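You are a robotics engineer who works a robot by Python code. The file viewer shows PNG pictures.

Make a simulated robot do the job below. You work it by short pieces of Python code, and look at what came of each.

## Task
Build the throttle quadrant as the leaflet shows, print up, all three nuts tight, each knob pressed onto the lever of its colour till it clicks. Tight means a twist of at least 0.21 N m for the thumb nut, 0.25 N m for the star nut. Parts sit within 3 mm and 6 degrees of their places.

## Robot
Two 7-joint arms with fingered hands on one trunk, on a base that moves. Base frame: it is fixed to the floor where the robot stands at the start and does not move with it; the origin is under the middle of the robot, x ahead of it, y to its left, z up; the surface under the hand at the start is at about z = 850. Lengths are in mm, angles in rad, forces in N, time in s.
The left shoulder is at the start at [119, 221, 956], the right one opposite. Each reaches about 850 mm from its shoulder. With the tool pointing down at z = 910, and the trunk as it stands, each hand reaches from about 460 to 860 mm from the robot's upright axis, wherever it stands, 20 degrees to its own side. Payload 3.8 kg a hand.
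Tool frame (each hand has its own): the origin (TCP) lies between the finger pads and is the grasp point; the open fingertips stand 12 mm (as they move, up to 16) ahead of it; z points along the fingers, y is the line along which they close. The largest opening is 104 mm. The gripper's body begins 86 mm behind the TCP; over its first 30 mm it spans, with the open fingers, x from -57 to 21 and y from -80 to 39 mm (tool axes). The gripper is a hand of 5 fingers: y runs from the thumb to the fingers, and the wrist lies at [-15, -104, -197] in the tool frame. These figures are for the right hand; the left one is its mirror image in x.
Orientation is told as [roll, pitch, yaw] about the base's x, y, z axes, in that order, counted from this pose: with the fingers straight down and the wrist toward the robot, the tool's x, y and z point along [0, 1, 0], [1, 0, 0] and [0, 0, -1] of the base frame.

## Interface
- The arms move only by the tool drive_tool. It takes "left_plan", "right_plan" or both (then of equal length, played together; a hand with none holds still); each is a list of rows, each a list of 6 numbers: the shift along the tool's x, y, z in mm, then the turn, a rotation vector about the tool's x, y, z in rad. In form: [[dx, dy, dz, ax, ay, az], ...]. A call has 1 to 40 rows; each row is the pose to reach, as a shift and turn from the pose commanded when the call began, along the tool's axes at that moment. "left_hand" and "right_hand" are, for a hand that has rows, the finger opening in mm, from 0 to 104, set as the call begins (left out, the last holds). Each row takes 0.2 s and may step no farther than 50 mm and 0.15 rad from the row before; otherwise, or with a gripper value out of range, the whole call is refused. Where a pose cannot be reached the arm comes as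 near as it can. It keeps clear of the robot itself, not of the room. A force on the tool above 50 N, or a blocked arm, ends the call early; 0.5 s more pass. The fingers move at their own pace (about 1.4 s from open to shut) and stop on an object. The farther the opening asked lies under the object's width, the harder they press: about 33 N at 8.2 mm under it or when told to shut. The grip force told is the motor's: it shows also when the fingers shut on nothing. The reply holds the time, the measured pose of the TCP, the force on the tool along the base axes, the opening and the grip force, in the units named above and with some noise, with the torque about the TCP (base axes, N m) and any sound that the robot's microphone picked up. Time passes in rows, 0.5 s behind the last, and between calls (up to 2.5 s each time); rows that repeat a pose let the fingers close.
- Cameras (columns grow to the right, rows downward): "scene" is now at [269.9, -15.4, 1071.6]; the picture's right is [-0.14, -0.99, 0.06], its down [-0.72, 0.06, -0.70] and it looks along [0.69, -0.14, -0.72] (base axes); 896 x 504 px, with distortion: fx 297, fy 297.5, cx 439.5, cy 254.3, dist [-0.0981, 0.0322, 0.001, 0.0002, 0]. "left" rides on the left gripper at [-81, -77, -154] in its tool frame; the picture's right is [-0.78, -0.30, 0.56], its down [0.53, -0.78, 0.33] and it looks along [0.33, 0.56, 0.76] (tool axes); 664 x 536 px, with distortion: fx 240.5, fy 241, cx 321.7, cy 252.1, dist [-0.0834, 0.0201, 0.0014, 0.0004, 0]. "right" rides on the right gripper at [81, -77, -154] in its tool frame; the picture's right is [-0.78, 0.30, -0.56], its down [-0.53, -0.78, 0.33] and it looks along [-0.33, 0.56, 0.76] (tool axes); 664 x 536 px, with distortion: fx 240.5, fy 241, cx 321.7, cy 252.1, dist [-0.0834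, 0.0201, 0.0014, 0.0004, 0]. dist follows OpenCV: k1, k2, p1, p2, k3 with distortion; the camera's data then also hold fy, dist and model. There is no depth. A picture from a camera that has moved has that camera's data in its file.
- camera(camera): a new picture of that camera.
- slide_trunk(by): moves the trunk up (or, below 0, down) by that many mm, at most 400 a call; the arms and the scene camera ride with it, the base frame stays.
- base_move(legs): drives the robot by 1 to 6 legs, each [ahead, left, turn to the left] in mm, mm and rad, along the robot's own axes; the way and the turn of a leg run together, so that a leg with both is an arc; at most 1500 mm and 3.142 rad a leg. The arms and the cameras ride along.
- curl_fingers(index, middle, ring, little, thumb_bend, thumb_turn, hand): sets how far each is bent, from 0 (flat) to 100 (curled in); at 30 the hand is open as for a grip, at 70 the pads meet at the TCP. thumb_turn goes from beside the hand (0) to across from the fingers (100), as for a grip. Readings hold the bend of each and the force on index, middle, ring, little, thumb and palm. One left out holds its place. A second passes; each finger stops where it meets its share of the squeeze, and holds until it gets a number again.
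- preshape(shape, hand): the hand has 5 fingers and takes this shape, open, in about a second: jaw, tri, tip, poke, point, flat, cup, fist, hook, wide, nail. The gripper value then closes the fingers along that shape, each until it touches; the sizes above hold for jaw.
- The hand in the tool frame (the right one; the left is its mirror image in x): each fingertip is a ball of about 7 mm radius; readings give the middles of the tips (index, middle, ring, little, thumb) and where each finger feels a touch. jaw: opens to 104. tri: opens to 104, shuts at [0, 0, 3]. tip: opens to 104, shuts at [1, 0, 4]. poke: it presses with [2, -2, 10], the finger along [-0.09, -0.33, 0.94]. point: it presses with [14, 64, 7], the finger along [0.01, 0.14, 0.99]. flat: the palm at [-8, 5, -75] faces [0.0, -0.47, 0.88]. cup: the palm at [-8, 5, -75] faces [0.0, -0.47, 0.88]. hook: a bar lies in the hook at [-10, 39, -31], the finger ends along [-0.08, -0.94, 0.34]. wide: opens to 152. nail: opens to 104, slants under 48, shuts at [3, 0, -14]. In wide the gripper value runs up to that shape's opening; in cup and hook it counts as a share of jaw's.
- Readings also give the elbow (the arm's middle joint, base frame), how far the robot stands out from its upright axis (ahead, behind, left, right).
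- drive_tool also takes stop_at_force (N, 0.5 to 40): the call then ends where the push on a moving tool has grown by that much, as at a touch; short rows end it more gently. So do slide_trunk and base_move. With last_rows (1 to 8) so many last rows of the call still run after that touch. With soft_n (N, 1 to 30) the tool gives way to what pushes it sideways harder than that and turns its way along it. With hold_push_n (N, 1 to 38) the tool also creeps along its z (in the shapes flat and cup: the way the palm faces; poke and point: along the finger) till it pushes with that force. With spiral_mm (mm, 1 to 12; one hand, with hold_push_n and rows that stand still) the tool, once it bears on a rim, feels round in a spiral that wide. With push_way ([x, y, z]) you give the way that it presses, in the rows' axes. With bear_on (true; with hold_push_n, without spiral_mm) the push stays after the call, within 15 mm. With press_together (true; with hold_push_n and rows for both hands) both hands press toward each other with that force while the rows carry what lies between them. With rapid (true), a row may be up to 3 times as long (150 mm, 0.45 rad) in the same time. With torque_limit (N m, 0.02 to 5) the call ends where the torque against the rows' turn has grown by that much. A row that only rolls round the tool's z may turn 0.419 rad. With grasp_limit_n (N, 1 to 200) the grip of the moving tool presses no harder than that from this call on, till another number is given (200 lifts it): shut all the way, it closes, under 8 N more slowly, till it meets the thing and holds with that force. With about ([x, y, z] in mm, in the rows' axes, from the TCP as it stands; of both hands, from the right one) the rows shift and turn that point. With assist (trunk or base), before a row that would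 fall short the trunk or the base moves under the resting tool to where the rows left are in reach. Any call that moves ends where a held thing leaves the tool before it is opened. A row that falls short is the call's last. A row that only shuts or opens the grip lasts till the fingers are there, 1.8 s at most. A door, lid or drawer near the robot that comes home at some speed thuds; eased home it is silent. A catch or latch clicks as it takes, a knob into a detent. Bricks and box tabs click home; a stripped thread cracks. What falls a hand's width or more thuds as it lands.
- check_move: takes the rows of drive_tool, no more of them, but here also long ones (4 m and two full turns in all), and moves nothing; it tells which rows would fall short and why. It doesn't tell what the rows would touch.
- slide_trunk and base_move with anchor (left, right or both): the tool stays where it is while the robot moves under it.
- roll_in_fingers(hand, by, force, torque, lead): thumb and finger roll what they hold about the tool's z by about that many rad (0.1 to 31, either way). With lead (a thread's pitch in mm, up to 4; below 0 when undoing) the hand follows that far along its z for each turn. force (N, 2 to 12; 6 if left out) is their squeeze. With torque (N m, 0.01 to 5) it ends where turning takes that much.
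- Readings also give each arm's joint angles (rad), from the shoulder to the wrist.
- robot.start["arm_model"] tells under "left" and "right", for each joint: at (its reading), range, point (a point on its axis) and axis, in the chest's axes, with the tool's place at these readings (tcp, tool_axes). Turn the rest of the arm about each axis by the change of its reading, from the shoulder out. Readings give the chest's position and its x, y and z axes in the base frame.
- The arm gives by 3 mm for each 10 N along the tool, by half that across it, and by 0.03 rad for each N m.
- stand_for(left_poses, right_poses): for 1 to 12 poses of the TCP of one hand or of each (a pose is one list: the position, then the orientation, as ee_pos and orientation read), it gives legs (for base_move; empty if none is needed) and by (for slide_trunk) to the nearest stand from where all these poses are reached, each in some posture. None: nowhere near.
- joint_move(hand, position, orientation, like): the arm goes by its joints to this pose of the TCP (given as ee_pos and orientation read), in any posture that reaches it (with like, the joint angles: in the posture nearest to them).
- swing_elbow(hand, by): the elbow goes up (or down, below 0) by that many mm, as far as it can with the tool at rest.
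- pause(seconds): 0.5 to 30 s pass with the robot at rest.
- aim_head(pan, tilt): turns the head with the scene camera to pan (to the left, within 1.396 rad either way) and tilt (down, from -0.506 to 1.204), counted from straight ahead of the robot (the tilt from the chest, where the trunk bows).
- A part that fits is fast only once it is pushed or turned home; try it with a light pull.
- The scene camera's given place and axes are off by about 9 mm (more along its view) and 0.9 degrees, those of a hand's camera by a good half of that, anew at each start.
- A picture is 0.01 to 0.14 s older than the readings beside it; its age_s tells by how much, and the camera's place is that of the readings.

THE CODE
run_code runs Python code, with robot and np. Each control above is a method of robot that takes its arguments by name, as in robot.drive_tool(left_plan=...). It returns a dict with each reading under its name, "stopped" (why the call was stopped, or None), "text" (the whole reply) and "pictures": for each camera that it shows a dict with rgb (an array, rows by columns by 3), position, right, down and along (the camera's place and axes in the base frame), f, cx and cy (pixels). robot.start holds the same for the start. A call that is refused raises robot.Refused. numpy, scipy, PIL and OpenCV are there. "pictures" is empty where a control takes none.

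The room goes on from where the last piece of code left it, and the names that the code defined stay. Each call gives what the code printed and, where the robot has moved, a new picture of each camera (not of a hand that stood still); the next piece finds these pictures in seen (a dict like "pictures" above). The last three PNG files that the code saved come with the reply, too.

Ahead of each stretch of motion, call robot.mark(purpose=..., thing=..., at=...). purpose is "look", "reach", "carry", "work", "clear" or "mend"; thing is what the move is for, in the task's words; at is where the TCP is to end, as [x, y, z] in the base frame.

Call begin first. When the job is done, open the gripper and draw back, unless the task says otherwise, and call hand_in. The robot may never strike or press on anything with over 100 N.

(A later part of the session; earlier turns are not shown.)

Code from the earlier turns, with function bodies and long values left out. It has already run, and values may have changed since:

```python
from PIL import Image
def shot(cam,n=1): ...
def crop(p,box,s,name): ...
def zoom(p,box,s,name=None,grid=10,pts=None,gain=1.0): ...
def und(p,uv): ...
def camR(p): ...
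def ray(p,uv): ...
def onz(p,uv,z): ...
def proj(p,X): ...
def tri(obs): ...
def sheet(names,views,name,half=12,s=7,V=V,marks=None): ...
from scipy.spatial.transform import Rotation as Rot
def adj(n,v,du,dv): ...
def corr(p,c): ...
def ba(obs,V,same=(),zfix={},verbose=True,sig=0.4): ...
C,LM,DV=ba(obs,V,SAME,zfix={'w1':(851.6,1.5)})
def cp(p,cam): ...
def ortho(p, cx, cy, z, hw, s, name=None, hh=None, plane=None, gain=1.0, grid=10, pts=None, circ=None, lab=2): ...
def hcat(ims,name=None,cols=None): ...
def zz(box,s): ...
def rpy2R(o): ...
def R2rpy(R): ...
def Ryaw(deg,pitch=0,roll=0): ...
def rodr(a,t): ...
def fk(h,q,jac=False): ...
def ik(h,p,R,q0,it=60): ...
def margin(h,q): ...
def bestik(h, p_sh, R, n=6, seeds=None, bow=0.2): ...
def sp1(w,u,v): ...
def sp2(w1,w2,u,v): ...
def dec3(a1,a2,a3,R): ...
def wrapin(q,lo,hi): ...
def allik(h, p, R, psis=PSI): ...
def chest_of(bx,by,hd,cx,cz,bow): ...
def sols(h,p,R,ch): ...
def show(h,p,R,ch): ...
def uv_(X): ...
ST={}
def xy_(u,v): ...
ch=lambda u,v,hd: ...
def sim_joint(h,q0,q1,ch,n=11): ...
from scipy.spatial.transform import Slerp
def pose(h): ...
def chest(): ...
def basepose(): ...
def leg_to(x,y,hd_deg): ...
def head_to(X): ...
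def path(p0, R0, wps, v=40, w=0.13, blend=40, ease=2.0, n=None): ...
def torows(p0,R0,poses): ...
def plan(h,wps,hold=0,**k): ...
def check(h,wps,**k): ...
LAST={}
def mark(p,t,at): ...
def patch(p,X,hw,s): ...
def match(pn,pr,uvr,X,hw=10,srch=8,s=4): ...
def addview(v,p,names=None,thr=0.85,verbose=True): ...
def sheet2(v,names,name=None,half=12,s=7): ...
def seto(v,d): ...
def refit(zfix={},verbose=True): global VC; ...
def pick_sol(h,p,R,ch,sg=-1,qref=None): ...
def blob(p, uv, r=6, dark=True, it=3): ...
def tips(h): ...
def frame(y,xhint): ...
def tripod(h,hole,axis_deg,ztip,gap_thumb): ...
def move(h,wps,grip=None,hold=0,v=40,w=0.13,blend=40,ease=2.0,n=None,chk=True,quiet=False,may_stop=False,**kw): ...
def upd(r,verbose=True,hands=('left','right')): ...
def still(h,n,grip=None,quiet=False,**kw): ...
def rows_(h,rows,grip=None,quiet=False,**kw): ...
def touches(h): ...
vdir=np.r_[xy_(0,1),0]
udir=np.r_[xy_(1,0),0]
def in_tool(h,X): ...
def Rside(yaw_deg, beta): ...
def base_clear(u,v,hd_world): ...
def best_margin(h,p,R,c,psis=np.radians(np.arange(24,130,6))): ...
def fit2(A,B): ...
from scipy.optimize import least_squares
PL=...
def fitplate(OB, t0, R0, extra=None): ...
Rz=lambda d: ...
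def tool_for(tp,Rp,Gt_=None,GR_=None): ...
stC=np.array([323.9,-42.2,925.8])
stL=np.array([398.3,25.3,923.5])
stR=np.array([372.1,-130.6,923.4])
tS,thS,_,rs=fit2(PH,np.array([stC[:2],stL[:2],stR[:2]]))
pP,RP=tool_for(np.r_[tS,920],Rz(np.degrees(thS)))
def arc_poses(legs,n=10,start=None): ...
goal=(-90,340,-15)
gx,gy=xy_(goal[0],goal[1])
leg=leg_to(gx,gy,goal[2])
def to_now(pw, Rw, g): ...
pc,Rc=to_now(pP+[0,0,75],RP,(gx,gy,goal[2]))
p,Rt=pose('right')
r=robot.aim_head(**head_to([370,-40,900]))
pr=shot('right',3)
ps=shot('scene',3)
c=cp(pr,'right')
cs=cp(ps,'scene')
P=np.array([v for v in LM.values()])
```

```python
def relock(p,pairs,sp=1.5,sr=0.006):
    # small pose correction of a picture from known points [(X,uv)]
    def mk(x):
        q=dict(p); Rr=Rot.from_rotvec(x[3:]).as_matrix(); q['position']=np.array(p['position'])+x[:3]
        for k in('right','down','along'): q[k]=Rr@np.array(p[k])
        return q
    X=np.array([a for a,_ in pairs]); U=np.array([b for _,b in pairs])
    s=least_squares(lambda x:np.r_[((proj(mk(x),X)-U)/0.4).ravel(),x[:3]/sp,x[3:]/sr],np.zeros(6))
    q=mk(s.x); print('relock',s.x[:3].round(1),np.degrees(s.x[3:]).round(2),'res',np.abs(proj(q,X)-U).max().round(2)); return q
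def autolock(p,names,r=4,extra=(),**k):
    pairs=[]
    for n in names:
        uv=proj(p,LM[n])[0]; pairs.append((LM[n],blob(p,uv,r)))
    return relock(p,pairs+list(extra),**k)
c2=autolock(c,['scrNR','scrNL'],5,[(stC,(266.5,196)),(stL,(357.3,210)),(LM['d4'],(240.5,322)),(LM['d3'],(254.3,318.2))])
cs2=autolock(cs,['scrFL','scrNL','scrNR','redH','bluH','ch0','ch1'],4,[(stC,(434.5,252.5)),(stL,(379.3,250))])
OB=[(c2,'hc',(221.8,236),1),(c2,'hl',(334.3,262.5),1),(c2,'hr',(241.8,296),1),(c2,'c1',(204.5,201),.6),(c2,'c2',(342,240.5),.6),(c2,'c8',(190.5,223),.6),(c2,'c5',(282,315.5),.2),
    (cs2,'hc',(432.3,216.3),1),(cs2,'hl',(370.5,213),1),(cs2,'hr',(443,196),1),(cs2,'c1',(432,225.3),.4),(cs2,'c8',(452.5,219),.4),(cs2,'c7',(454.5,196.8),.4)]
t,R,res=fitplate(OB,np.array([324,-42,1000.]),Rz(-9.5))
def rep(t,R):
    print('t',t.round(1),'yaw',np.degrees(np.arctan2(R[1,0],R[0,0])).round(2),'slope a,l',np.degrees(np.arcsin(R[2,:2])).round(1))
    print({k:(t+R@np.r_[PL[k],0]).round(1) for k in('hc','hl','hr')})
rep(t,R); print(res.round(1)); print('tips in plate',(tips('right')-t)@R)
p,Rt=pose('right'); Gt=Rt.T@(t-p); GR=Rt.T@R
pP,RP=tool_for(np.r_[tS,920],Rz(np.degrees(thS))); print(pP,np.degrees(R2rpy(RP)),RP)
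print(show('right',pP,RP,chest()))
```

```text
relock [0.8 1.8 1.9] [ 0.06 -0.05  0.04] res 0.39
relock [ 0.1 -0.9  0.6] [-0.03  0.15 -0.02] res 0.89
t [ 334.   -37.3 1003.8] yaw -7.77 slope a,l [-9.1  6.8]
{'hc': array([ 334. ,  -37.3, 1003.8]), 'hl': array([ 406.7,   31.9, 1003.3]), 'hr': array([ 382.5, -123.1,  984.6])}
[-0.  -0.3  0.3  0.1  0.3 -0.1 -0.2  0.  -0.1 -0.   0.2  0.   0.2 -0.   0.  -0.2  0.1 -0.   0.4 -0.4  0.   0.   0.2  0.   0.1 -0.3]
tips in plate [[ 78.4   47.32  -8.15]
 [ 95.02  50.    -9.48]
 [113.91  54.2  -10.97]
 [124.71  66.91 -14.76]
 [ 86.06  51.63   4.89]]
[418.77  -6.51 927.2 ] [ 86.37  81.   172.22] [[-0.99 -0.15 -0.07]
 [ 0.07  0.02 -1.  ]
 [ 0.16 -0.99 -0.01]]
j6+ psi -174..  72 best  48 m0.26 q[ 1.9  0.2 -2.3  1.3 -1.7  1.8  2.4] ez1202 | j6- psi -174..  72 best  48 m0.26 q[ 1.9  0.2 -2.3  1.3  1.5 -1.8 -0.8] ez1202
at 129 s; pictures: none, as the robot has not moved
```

```python
pP,RP=tool_for(np.r_[tS,945],Rz(np.degrees(thS)))
mark('carry','grey plate',pP-[0,0,25])
r=move('right',[(pP,RP)],v=12,w=.04,hold=2)
pr=shot('right',3); ps=shot('scene',3)
c=cp(pr,'right'); cs=cp(ps,'scene')
p,Rt=pose('right'); t=p+Rt@Gt; R=Rt@GR
P=np.array([t+R@np.r_[v,0] for v in PL.values()]+[stC,stL,stR])
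zoom(c,(180,170,390,335),6,'a.png',pts=proj(c,P),gain=1.3); zoom(cs,(320,180,510,330),6,'b.png',pts=proj(cs,P),gain=1.2)
```

```text
t131.2 right [419.2  -5.3 952. ] [ 85.3  81.  171.3] F [3.8, 0.6, -0.7] T [0.15, -0.18, -0.09] w 10.6 g 33.3 ff [20.5, 6.4, 0.0, 0.0, 22.1, 0.0] q [ 1.88  0.24 -2.15  1.36  1.37 -1.87 -0.79]
  >> left_mean force: [0.33, 0.03, 0.27]
  >> right_mean force: [3.37, 0.14, -0.66]
  >> right_touch: [[7.4, 13.6, 2.4], [-9.4, 10.2, 3.0], -, -, [1.8, 6.4, -0.3]]
  >> right joints allow a turn about the tool's z of: [1.92, -0.698]
at 131 s; pictures: scene, right, a.png, b.png
```

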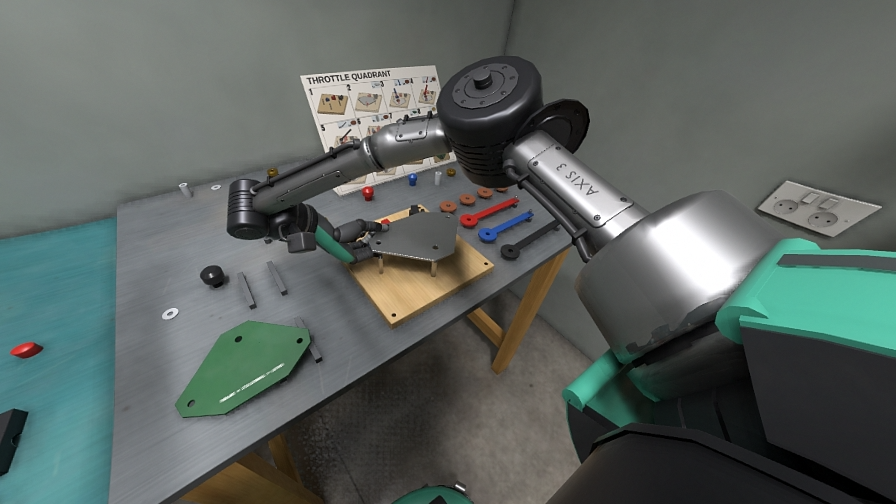

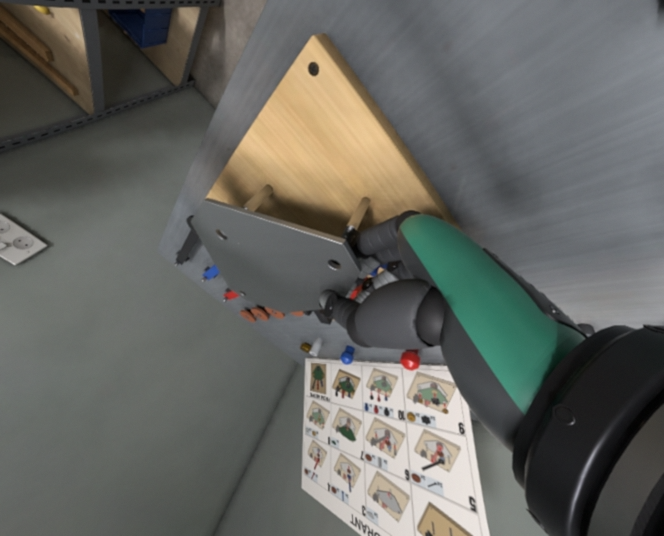

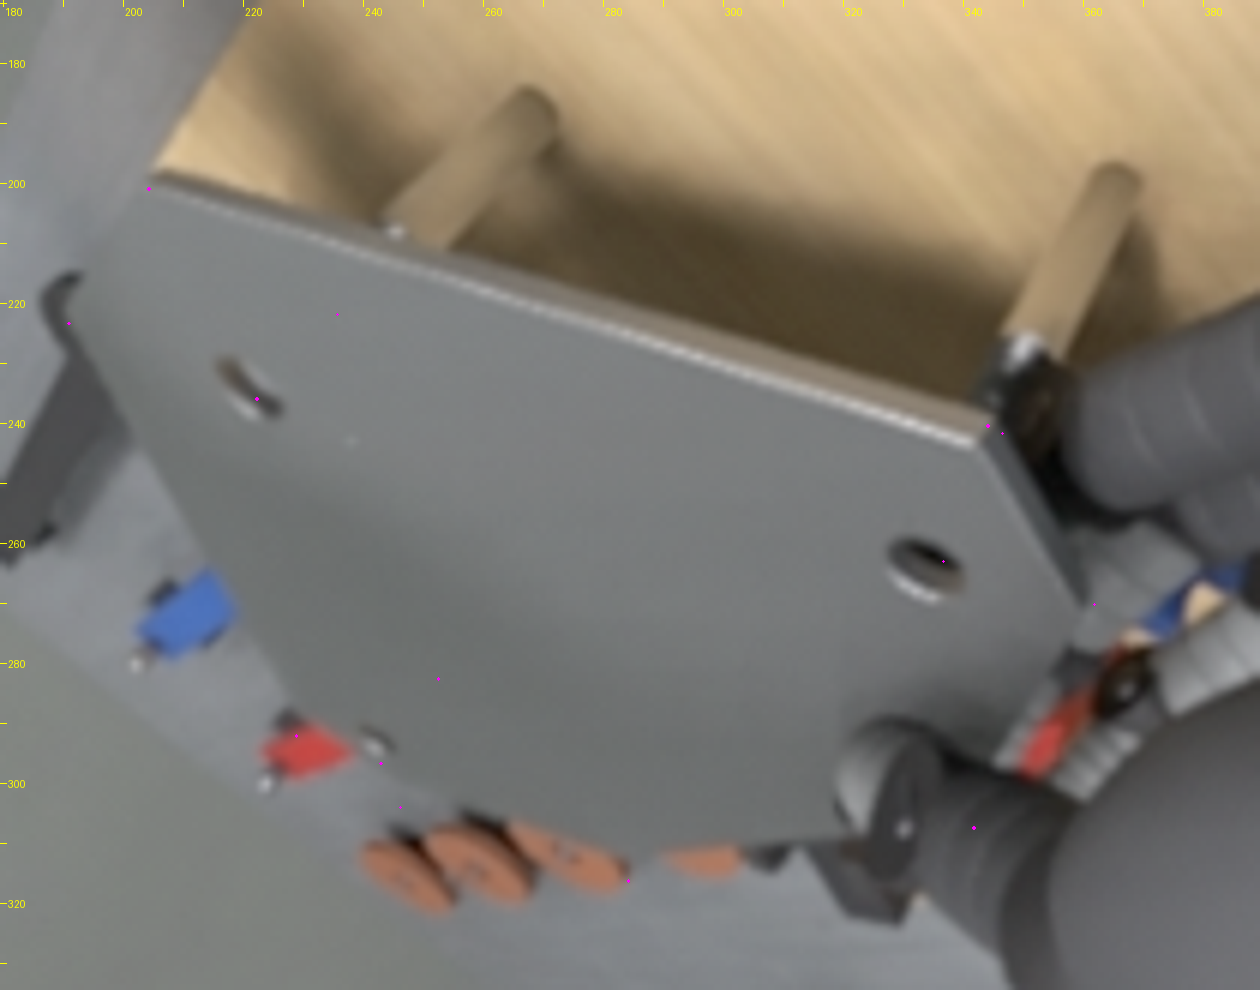

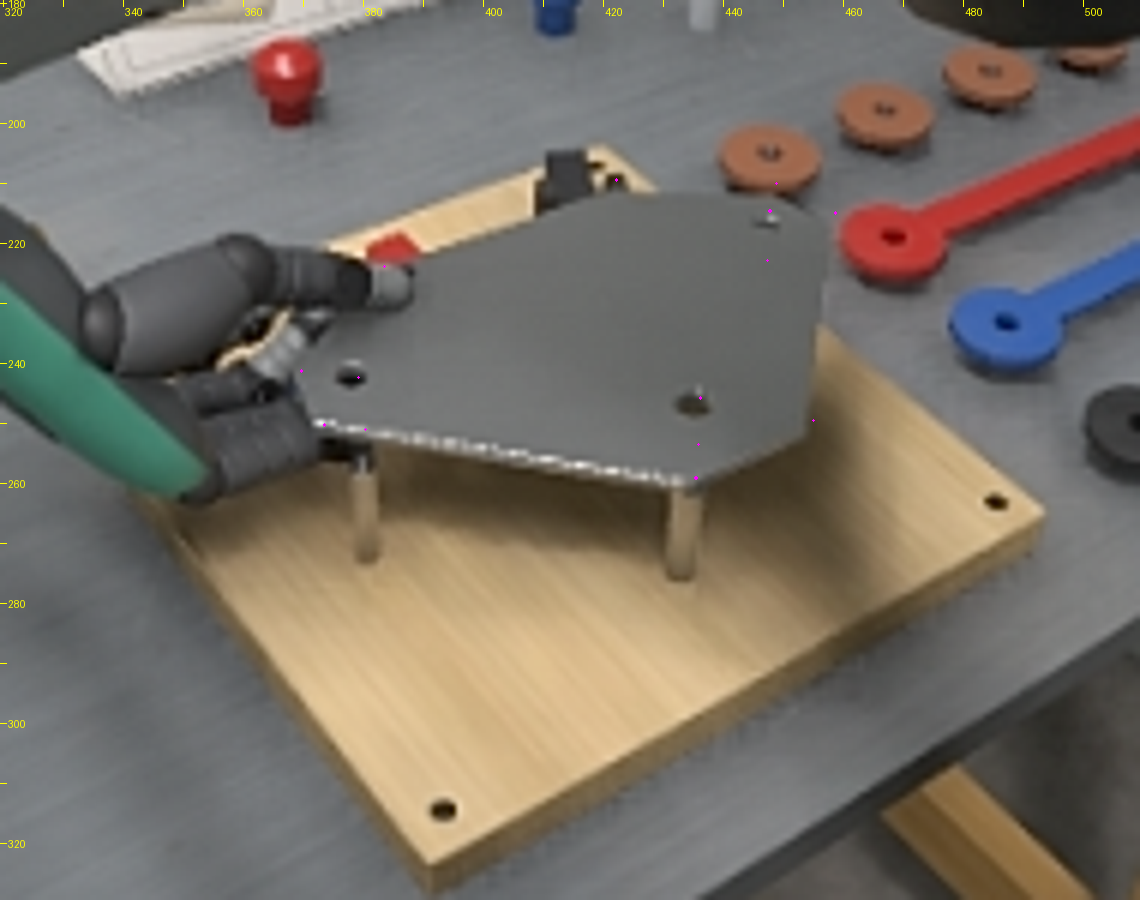

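```python
c2=autolock(c,['scrNL'],7,[(np.r_[stC[:2],868.5],(268,189.3)),(np.r_[stL[:2],868.5],(365.3,200.3)),(LM['d3'],(258.7,314)),(LM['d4'],(247,316.3))])
cs2=autolock(cs,['scrNL','scrNR','redH','bluH','ch0','ch1'],4,[(LM['d1'],(447.7,205)),(LM['d2'],(466.8,197.7))])
OB=[(c2,'hc',(221,234.5),1),(c2,'hl',(333.7,264.3),1),(c2,'hr',(241.7,293.7),1),(c2,'c1',(204.3,200.5),.6),(c2,'c2',(341.5,243.5),.6),(c2,'c8',(191,221),.3),
    (cs2,'hc',(435,246.8),1),(cs2,'hl',(378,242),1),(cs2,'hr',(447,215.8),1),(cs2,'c1',(434.5,259.5),.4),(cs2,'c8',(453.7,250.5),.4),(cs2,'c7',(457.3,216.3),.4)]
t,R,res=fitplate(OB,np.array([324,-42,945.]),Rz(-9.5))
rep(t,R); print(res.round(1)); print('tips in plate',(tips('right')-t)@R)
p,Rt=pose('right'); Gt=Rt.T@(t-p); GR=Rt.T@R
print('stL in tool',in_tool('right',stL))
pP,RP=tool_for(np.r_[tS,920],Rz(np.degrees(thS))); print(pP,np.degrees(R2rpy(RP)),RP)
print('stL in tool at seat',(stL-pP)@RP,(stL-[0,0,25]-pP)@RP,(stL-[0,0,45]-pP)@RP)
```

```text
relock [-0.6  2.  -1.7] [-0.13 -0.31  0.32] res 1.15
relock [-0.2 -0.5  0.4] [-0.04  0.06 -0.09] res 0.22
t [324.1 -40.6 942.5] yaw -9.88 slope a,l [0.5 1.2]
{'hc': array([324.1, -40.6, 942.5]), 'hl': array([398.7,  26.5, 944.7]), 'hr': array([ 371.6, -129.1,  941.3])}
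[ 0.3  0.3  0.2  0.4  0.1  0.5 -0.5 -0.2 -0.1 -0.2 -0.2  0.1  0.2  0.4  0.3  0.6  0.2  0.5 -0.1  0.4  0.1  0.3  0.3  0.3]
tips in plate [[ 78.31  47.23  -7.  ]
 [ 95.1   50.05  -9.07]
 [113.93  54.38 -10.82]
 [124.58  67.11 -14.95]
 [ 85.06  50.63   4.76]]
stL in tool [ 18.18  32.12 -28.69]
[419.04  -6.26 927.65] [ 92.6   80.38 178.87] [[-0.98 -0.17 -0.06]
 [ 0.06  0.   -1.  ]
 [ 0.17 -0.99  0.01]]
stL in tool at seat [ 21.75   7.66 -30.19] [ 17.58  32.31 -30.38] [ 14.24  52.02 -30.53]
at 131 s; pictures: none, as the robot has not moved
```

```python
def Rplate(yaw,sa=0,sl=0): return Rz(yaw)@Rot.from_euler('y',-sa,degrees=True).as_matrix()@Rot.from_euler('x',sl,degrees=True).as_matrix()
Rp=Rplate(np.degrees(thS),6,0.5)
pP,RP=tool_for(np.r_[tS,933],Rp)
print(pP,np.degrees(R2rpy(RP)),'stL in tool',(stL-pP)@RP,(stL-[0,0,20]-pP)@RP)
r=move('right',[(pP+[.5,0,0],RP)],n=4,hold=2)
def look_plate():
    global pr,ps,c,cs
    pr=shot('right',3); ps=shot('scene',3); c=cp(pr,'right'); cs=cp(ps,'scene')
    p,Rt=pose('right'); t=p+Rt@Gt; R=Rt@GR
    P=np.array([t+R@np.r_[v,0] for v in PL.values()]+[stC,stL,stR])
    zoom(c,(180,170,390,335),6,'a.png',pts=proj(c,P),gain=1.3); zoom(cs,(340,200,480,290),9,'b.png',pts=proj(cs,P),gain=1.2)
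look_plate()
```

```text
[417.72  -6.11 950.22] [  98.72   86.37 -175.01] stL in tool [ 19.71  27.72 -30.34] [ 18.46  47.68 -30.53]
t133.1 right [416.1  -7.8 951.3] [  96.4   86.5 -177.2] F [2.4, 0.3, -2.1] T [0.06, -0.16, -0.06] w 10.6 g 32.6 ff [19.7, 6.3, 0.0, 0.0, 21.7, 0.1] q [ 1.89  0.27 -2.16  1.43  1.31 -1.84 -0.69]
  >> left_mean force: [-0.08, -0.31, -0.25]
  >> right_mean force: [1.42, 0.32, -1.49]
  >> right_touch: [[8.5, 13.2, 3.6], [-8.7, 9.8, 3.4], -, -, [0.9, 7.6, -0.1]]
  >> right joints allow a turn about the tool's z of: [1.745, -0.698]
at 133 s; pictures: scene, right, a.png, b.png
```

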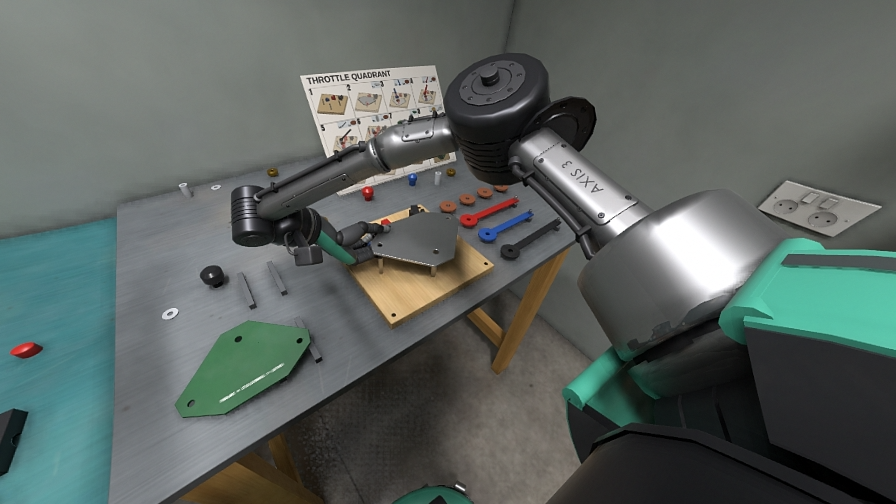

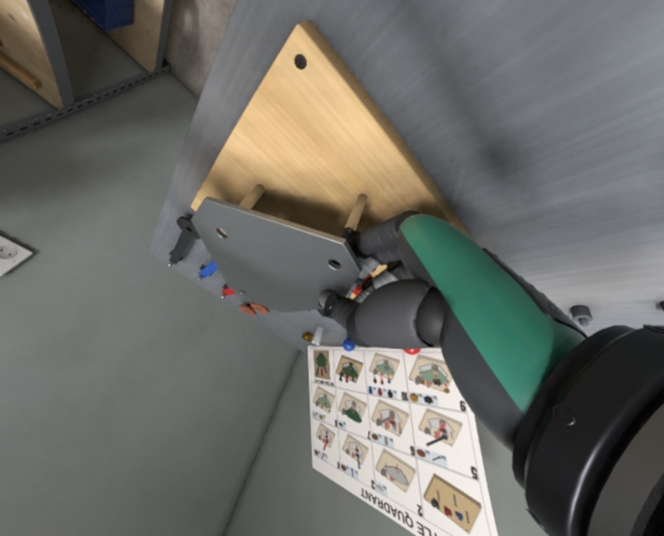

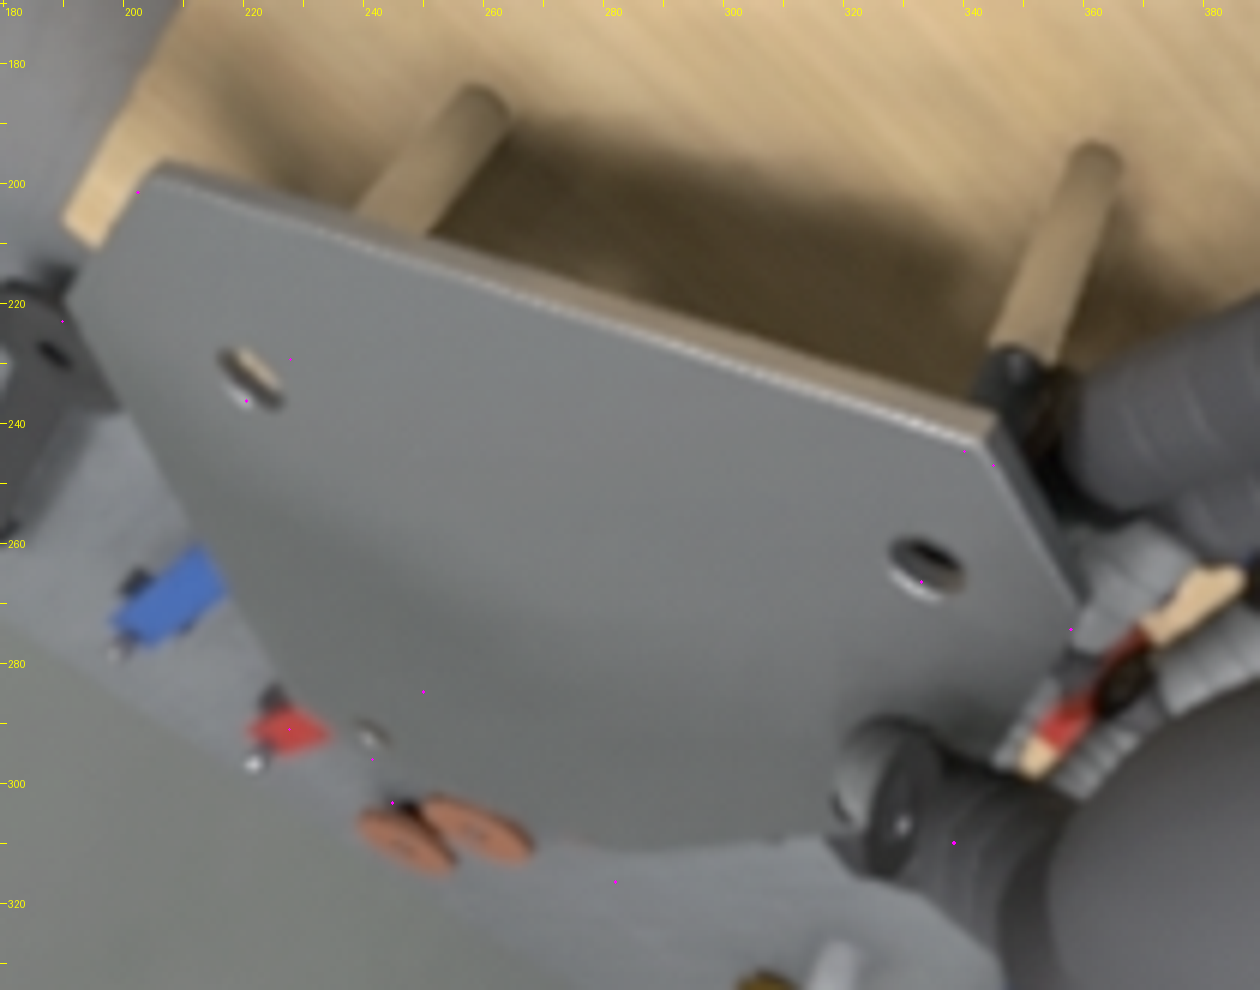

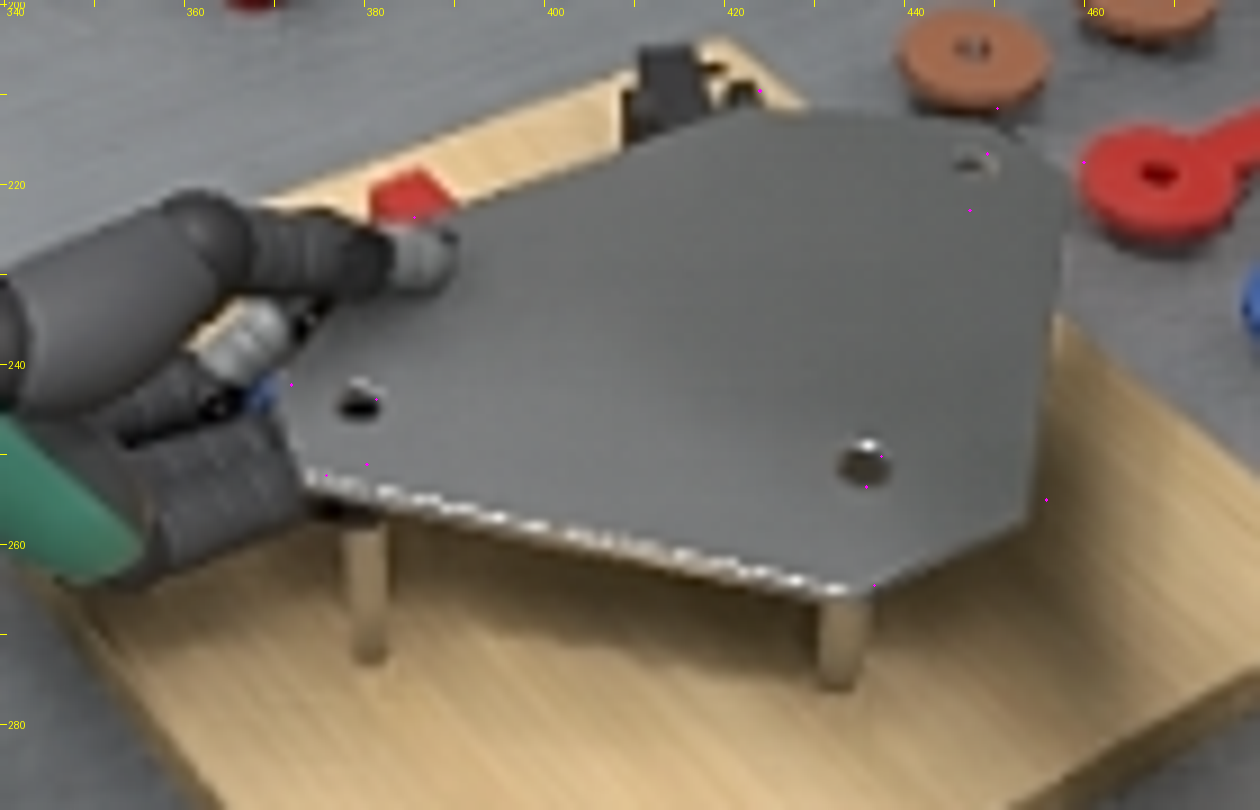

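```python
c2=autolock(c,['scrNL'],7,[(np.r_[stC[:2],868.5],(259,188.7)),(np.r_[stL[:2],868.5],(362,197.5)),(LM['d3'],(259,308.3)),(LM['d4'],(247,310.3)),(LM['blkH'],(188.5,228.3))])
cs2=autolock(cs,['scrNL','scrNR','redH','bluH','ch0','ch1'],4,[(LM['d1'],(447.7,204.7))])
OB=[(c2,'hc',(221.3,232.5),1),(c2,'hl',(333.8,264.3),1),(c2,'hr',(241,292),1),(c2,'c1',(204.5,198.5),.6),(c2,'c2',(342,243.3),.6),(c2,'c8',(190.5,219.5),.3),
    (cs2,'hc',(435.5,251),1),(cs2,'hl',(379.5,243.7),1),(cs2,'hr',(447.7,217.3),1),(cs2,'c1',(434,265),.4),(cs2,'c8',(453.7,256.3),.4),(cs2,'c7',(458.3,219),.4)]
t,R,res=fitplate(OB,np.array([324,-42,935.]),Rz(-9.5))
rep(t,R); print(res.round(1)); print('tips in plate',(tips('right')-t)@R)
r=robot.camera(camera='right'); print([k for k in r.keys()][:40])
p,Rt=pose('right'); Gt=Rt.T@(t-p); GR=Rt.T@R
print('stL in tool',in_tool('right',stL))
print('err',[(t+R@np.r_[PL[k],-2]-s).round(1) for k,s in(('hc',stC),('hl',stL),('hr',stR))])
```

```text
relock [ 0.4  1.7 -0.8] [-0.31 -0.05  0.23] res 1.22
relock [-0.2 -0.6  0.4] [-0.03  0.07 -0.08] res 0.26
t [322.9 -42.1 931.5] yaw -10.22 slope a,l [6.1 0.9]
{'hc': array([322.9, -42.1, 931.5]), 'hl': array([397.4,  24.7, 939.3]), 'hr': array([ 369.6, -130.8,  936.9])}
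[ 0.2  0.5  0.2  0.4  0.1  0.5 -0.2 -0.2 -0.2  0.   0.  -0.1  0.1  0.7  0.1  1.   0.4  0.8  0.2  0.4  0.   0.2  0.2  0.1]
tips in plate [[ 76.85  45.27  -5.26]
 [ 94.68  49.26  -6.95]
 [113.45  53.87  -8.71]
 [123.91  66.74 -12.87]
 [ 84.64  49.73   6.89]]
['stopped', 'text', 'taken', 'pictures']
stL in tool [ 18.1   28.73 -32.13]
err [array([-0.8,  0.1,  3.7]), array([-0.7, -0.6, 13.8]), array([-2.2, -0.2, 11.5])]
at 133 s; pictures: none, as the robot has not moved
```

```python
hl=t+R@np.r_[PL['hl'],0]; Rc=Rz(0.55)
p1=hl+Rc@(p-hl)+[0.9,0.3,0]; R1=Rc@Rt
mark('carry','grey plate',p1-[0,0,25])
rows=torows(p,Rt,[(p1-[0,0,z],R1) for z in (0,1,4,7,10,13,16,19,22,25)])
r=rows_('right',rows,stop_at_force=6)
look_plate()
```

```text
t135.6 right [417.6  -7.5 925.4] [  98.9   86.2 -174.3] F [1.9, 0.0, -0.2] T [0.1, -0.12, -0.04] w 10.6 g 33.4 ff [18.4, 6.2, 0.4, 0.0, 21.9, 0.0] q [ 1.84  0.25 -2.17  1.4   1.29 -1.82 -0.68]
  >> right_touch: [[8.1, 14.0, 3.0], [-9.0, 10.5, 3.3], [-30.4, 37.6, -16.1], -, [1.3, 7.4, -0.1]]
  >> right joints allow a turn about the tool's z of: [1.745, -0.873]
at 136 s; pictures: scene, right, a.png, b.png
```

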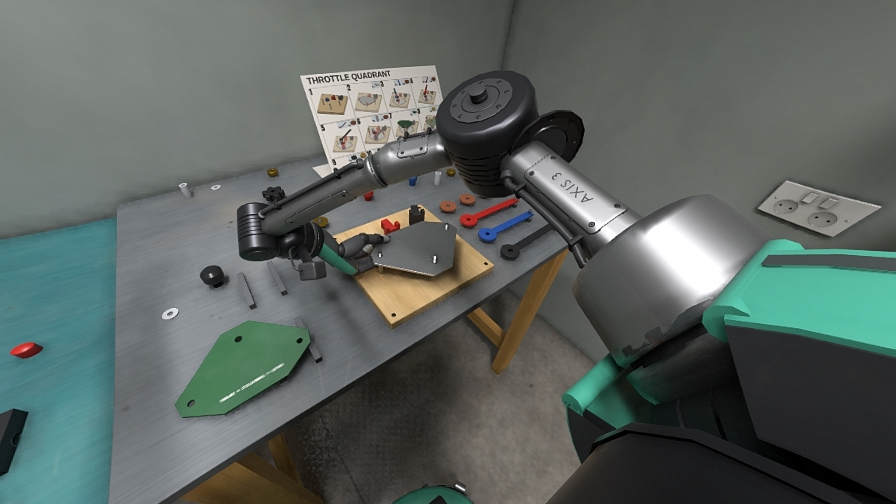

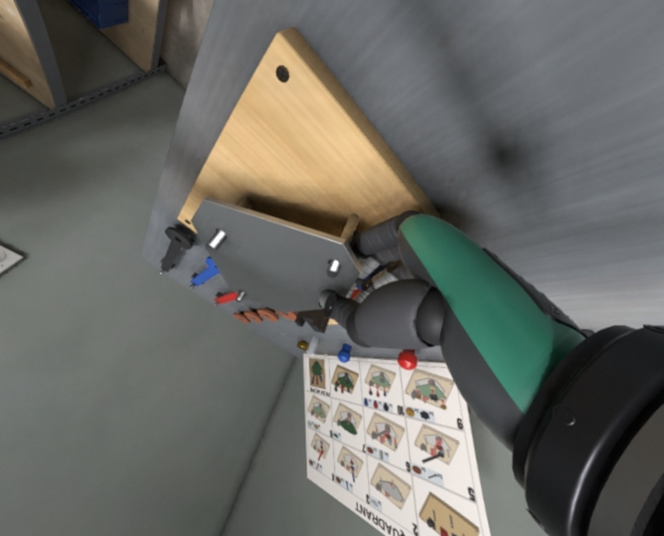

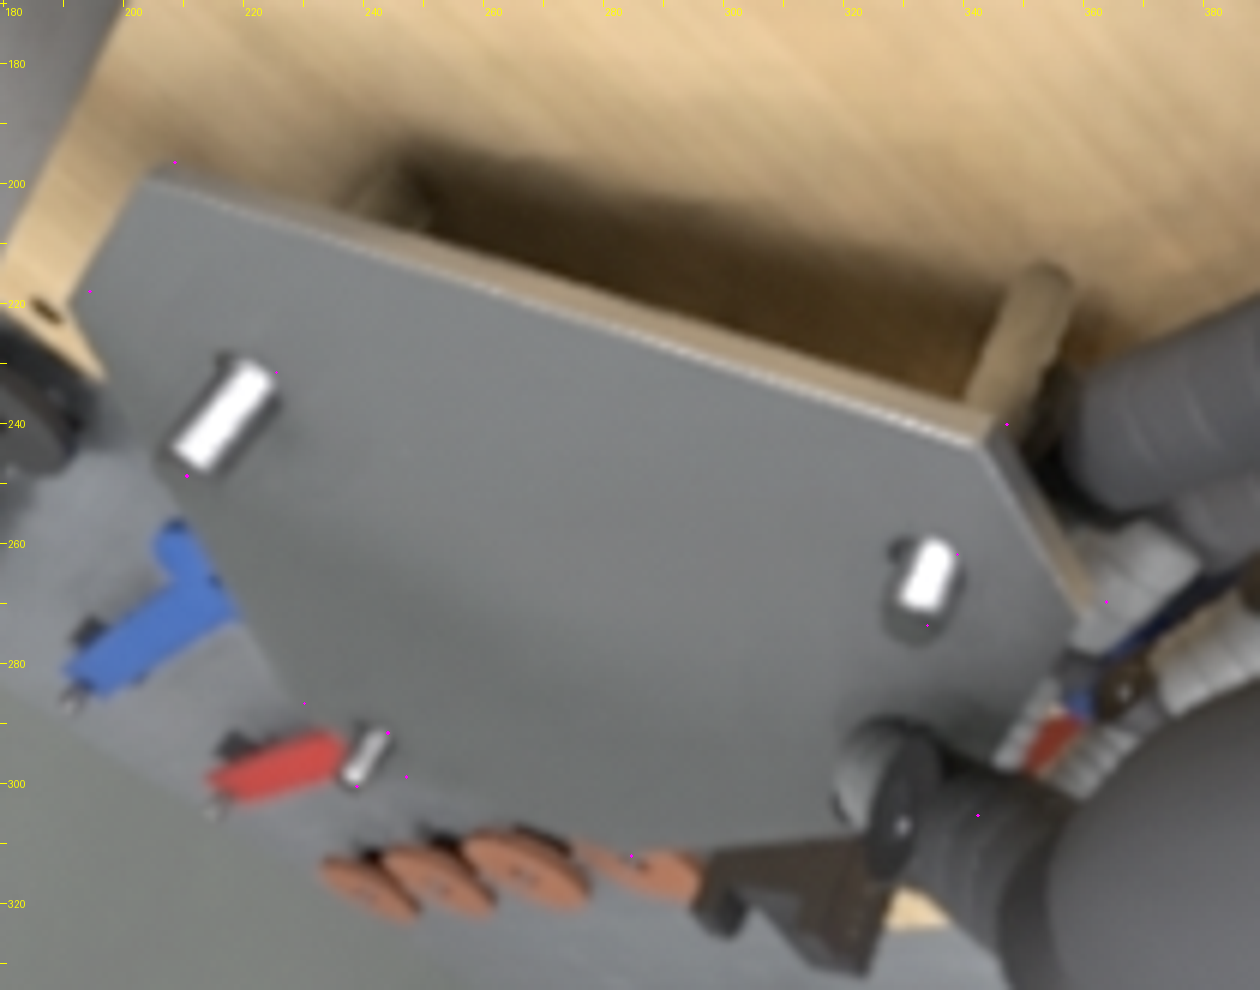

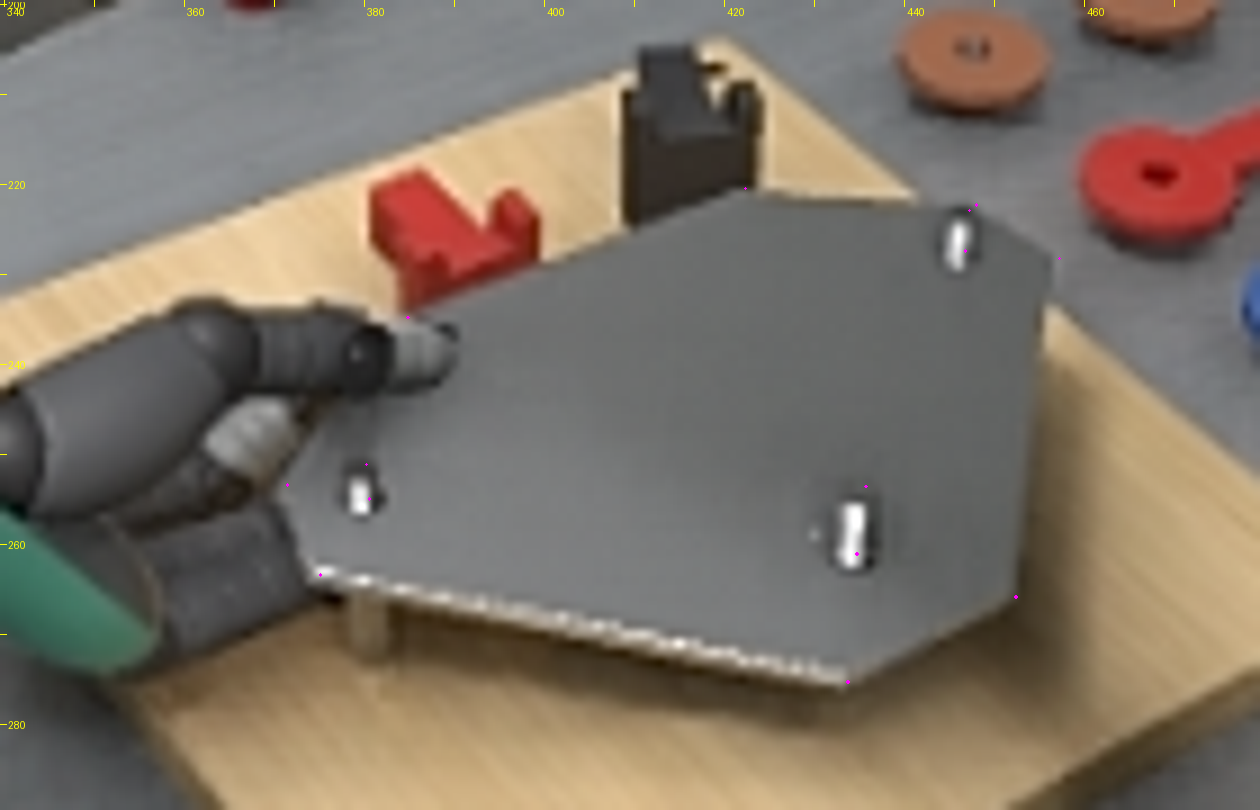

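```python
p,Rt=pose('right'); vd=np.r_[vdir[:2],0]; ud=np.r_[udir[:2],0]
e=p+vd*75+ud*2+[0,0,14]
mark('clear','grey plate',e)
r=move('right',[(p+vd*6+ud*1+[0,0,3],None),(p+vd*55+ud*2+[0,0,3],None),(e,None)],grip=22,v=14,blend=10,may_stop=True)
ps=shot('scene',3); cs=cp(ps,'scene')
P=np.array([np.r_[tS,872.5]+Rz(np.degrees(thS))@np.r_[v,0] for v in PL.values()]+[stC,stL,stR])
zoom(cs,(340,200,500,320),8,'b.png',pts=proj(cs,P),gain=1.2)
```

```text
t137.7 right [430.7  65.8 940.5] [  98.3   86.3 -174.9] F [-0.1, 0.1, -1.1] T [-0.02, 0.02, -0.01] w 22.2 g 0.2 ff [0.0, 0.0, 0.1, 0.1, 0.0, 0.0] q [ 1.82  0.06 -2.11  1.25  1.36 -1.9  -0.67]
  >> right joints allow a turn about the tool's z of: [1.745, -0.698]
at 138 s; pictures: scene, right, b.png
```

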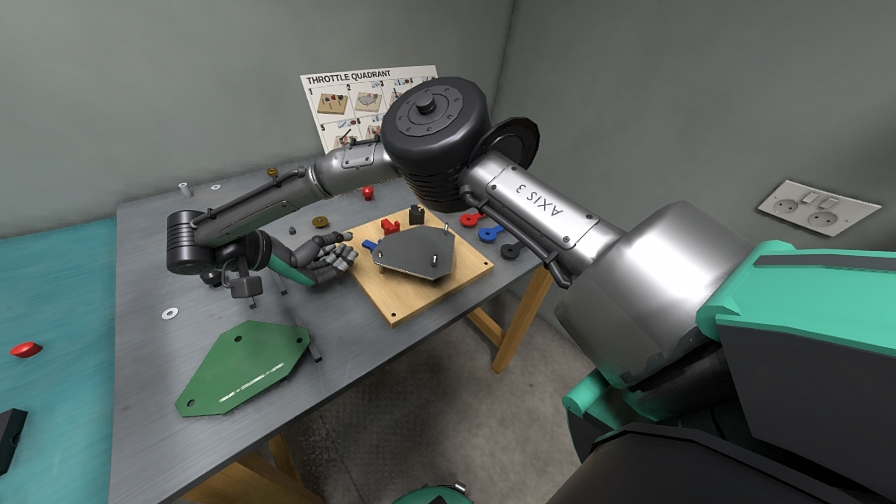

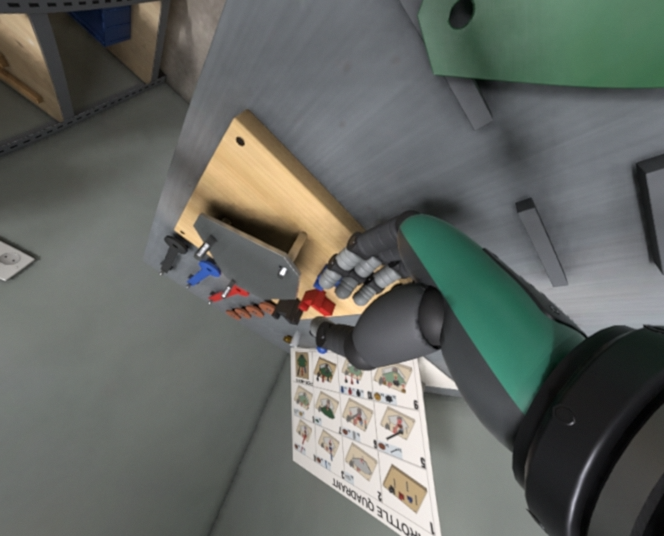

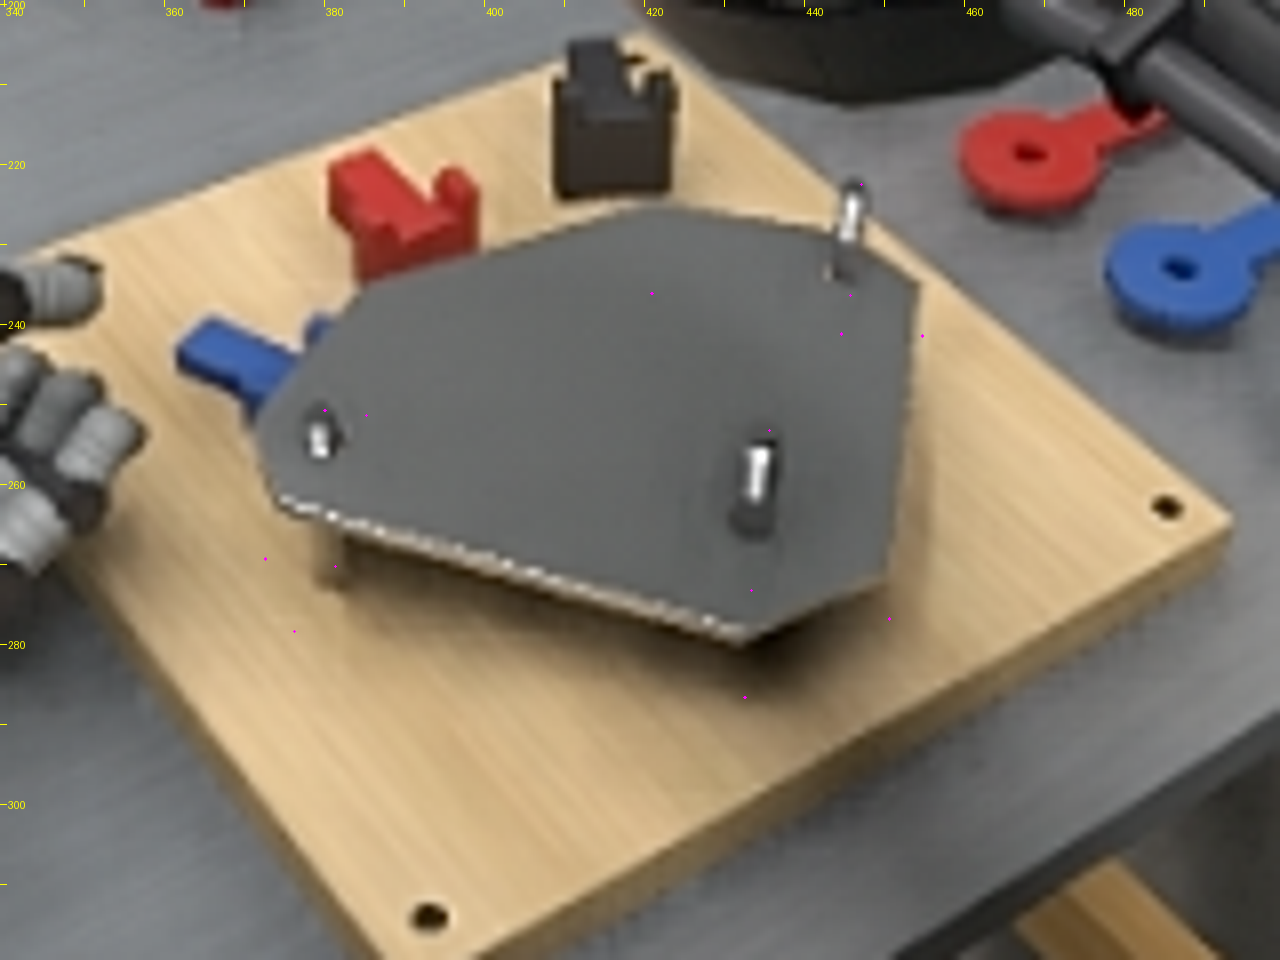

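```python
def bd(a,l,z): return np.r_[tS,0]+Rz(np.degrees(thS))@np.array([a,l,z],float)
Rn=Ryaw(80.45); tipI=np.array(ST['right_fingertips'][0]); print(tipI)
def tcp_for(X,R,off): return np.array(X)-R@np.array(off)
pa=tcp_for(bd(78,75,935),Rn,tipI); pb=tcp_for(bd(78,75,878),Rn,tipI)
print(pa,pb)
mark('mend','grey plate',pb)
p,Rt=pose('right')
check('right',[(pa+[0,0,18],Rn),(pa,Rn),(pb,Rn)])
r=move('right',[((p+pa)/2+[0,0,25],Slerp([0,1],Rot.from_matrix([Rt,Rn]))([.6])[0].as_matrix()),(pa+[0,0,10],Rn),(pa,Rn)],w=.14,blend=20)
r=move('right',[(pb,Rn)],v=5,ease=0,stop_at_force=7)
print(tips('right'),touches('right'))
ps=shot('scene',3); cs=cp(ps,'scene')
zoom(cs,(340,200,500,320),8,'b.png',pts=proj(cs,P),gain=1.2)
```

```text
[ 6.  18.1  3.8]
[416.3   -0.14 938.8 ] [416.3   -0.14 881.8 ]
17 rows: every row is in reach
right fingertips at the last pose, as now bent (base frame): [[415.0, 19.0, 877.0], [431.0, 16.0, 877.0], [448.0, 14.0, 881.0], [462.0, 13.0, 893.0], [414.0, -19.0, 879.0]]
t140.8 right [415.5  -0.1 937.9] [ 0.1  0.1 80.3] F [-0.1, -0.7, -0.5] T [-0.01, 0.01, 0.0] w 22.3 g 0.0 ff [0.0, 0.0, 0.0, 0.1, 0.1, 0.1] q [ 1.61  0.97 -1.5   1.42  2.13 -1.34 -1.28]
  >> right joints allow a turn about the tool's z of: [4.189, -1.92]
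t143.6 right [416.7  -0.9 885.4] [ 0.   0.2 80.5] F [-0.6, -0.6, 5.8] T [-0.09, 0.03, 0.02] w 22.7 g 0.0 ff [0.8, 0.0, 0.3, 0.0, 4.9, 0.1] q [ 1.53  0.95 -1.55  1.38  2.13 -1.25 -1.36]
  >> right_touch: [[9.6, 18.9, 12.5], -, -, -, [3.7, -22.4, 12.0]]
  >> right joints allow a turn about the tool's z of: [3.84, -1.92]
[[413.77  17.93 881.55]
 [431.11  14.93 881.35]
 [447.47  13.32 884.94]
 [460.61  11.86 897.44]
 [413.46 -20.24 882.76]] [array([410.3,  19.3, 872.8]), None, None, None, array([409.3, -22.4, 873.5])]
at 144 s; pictures: scene, right, b.png
```

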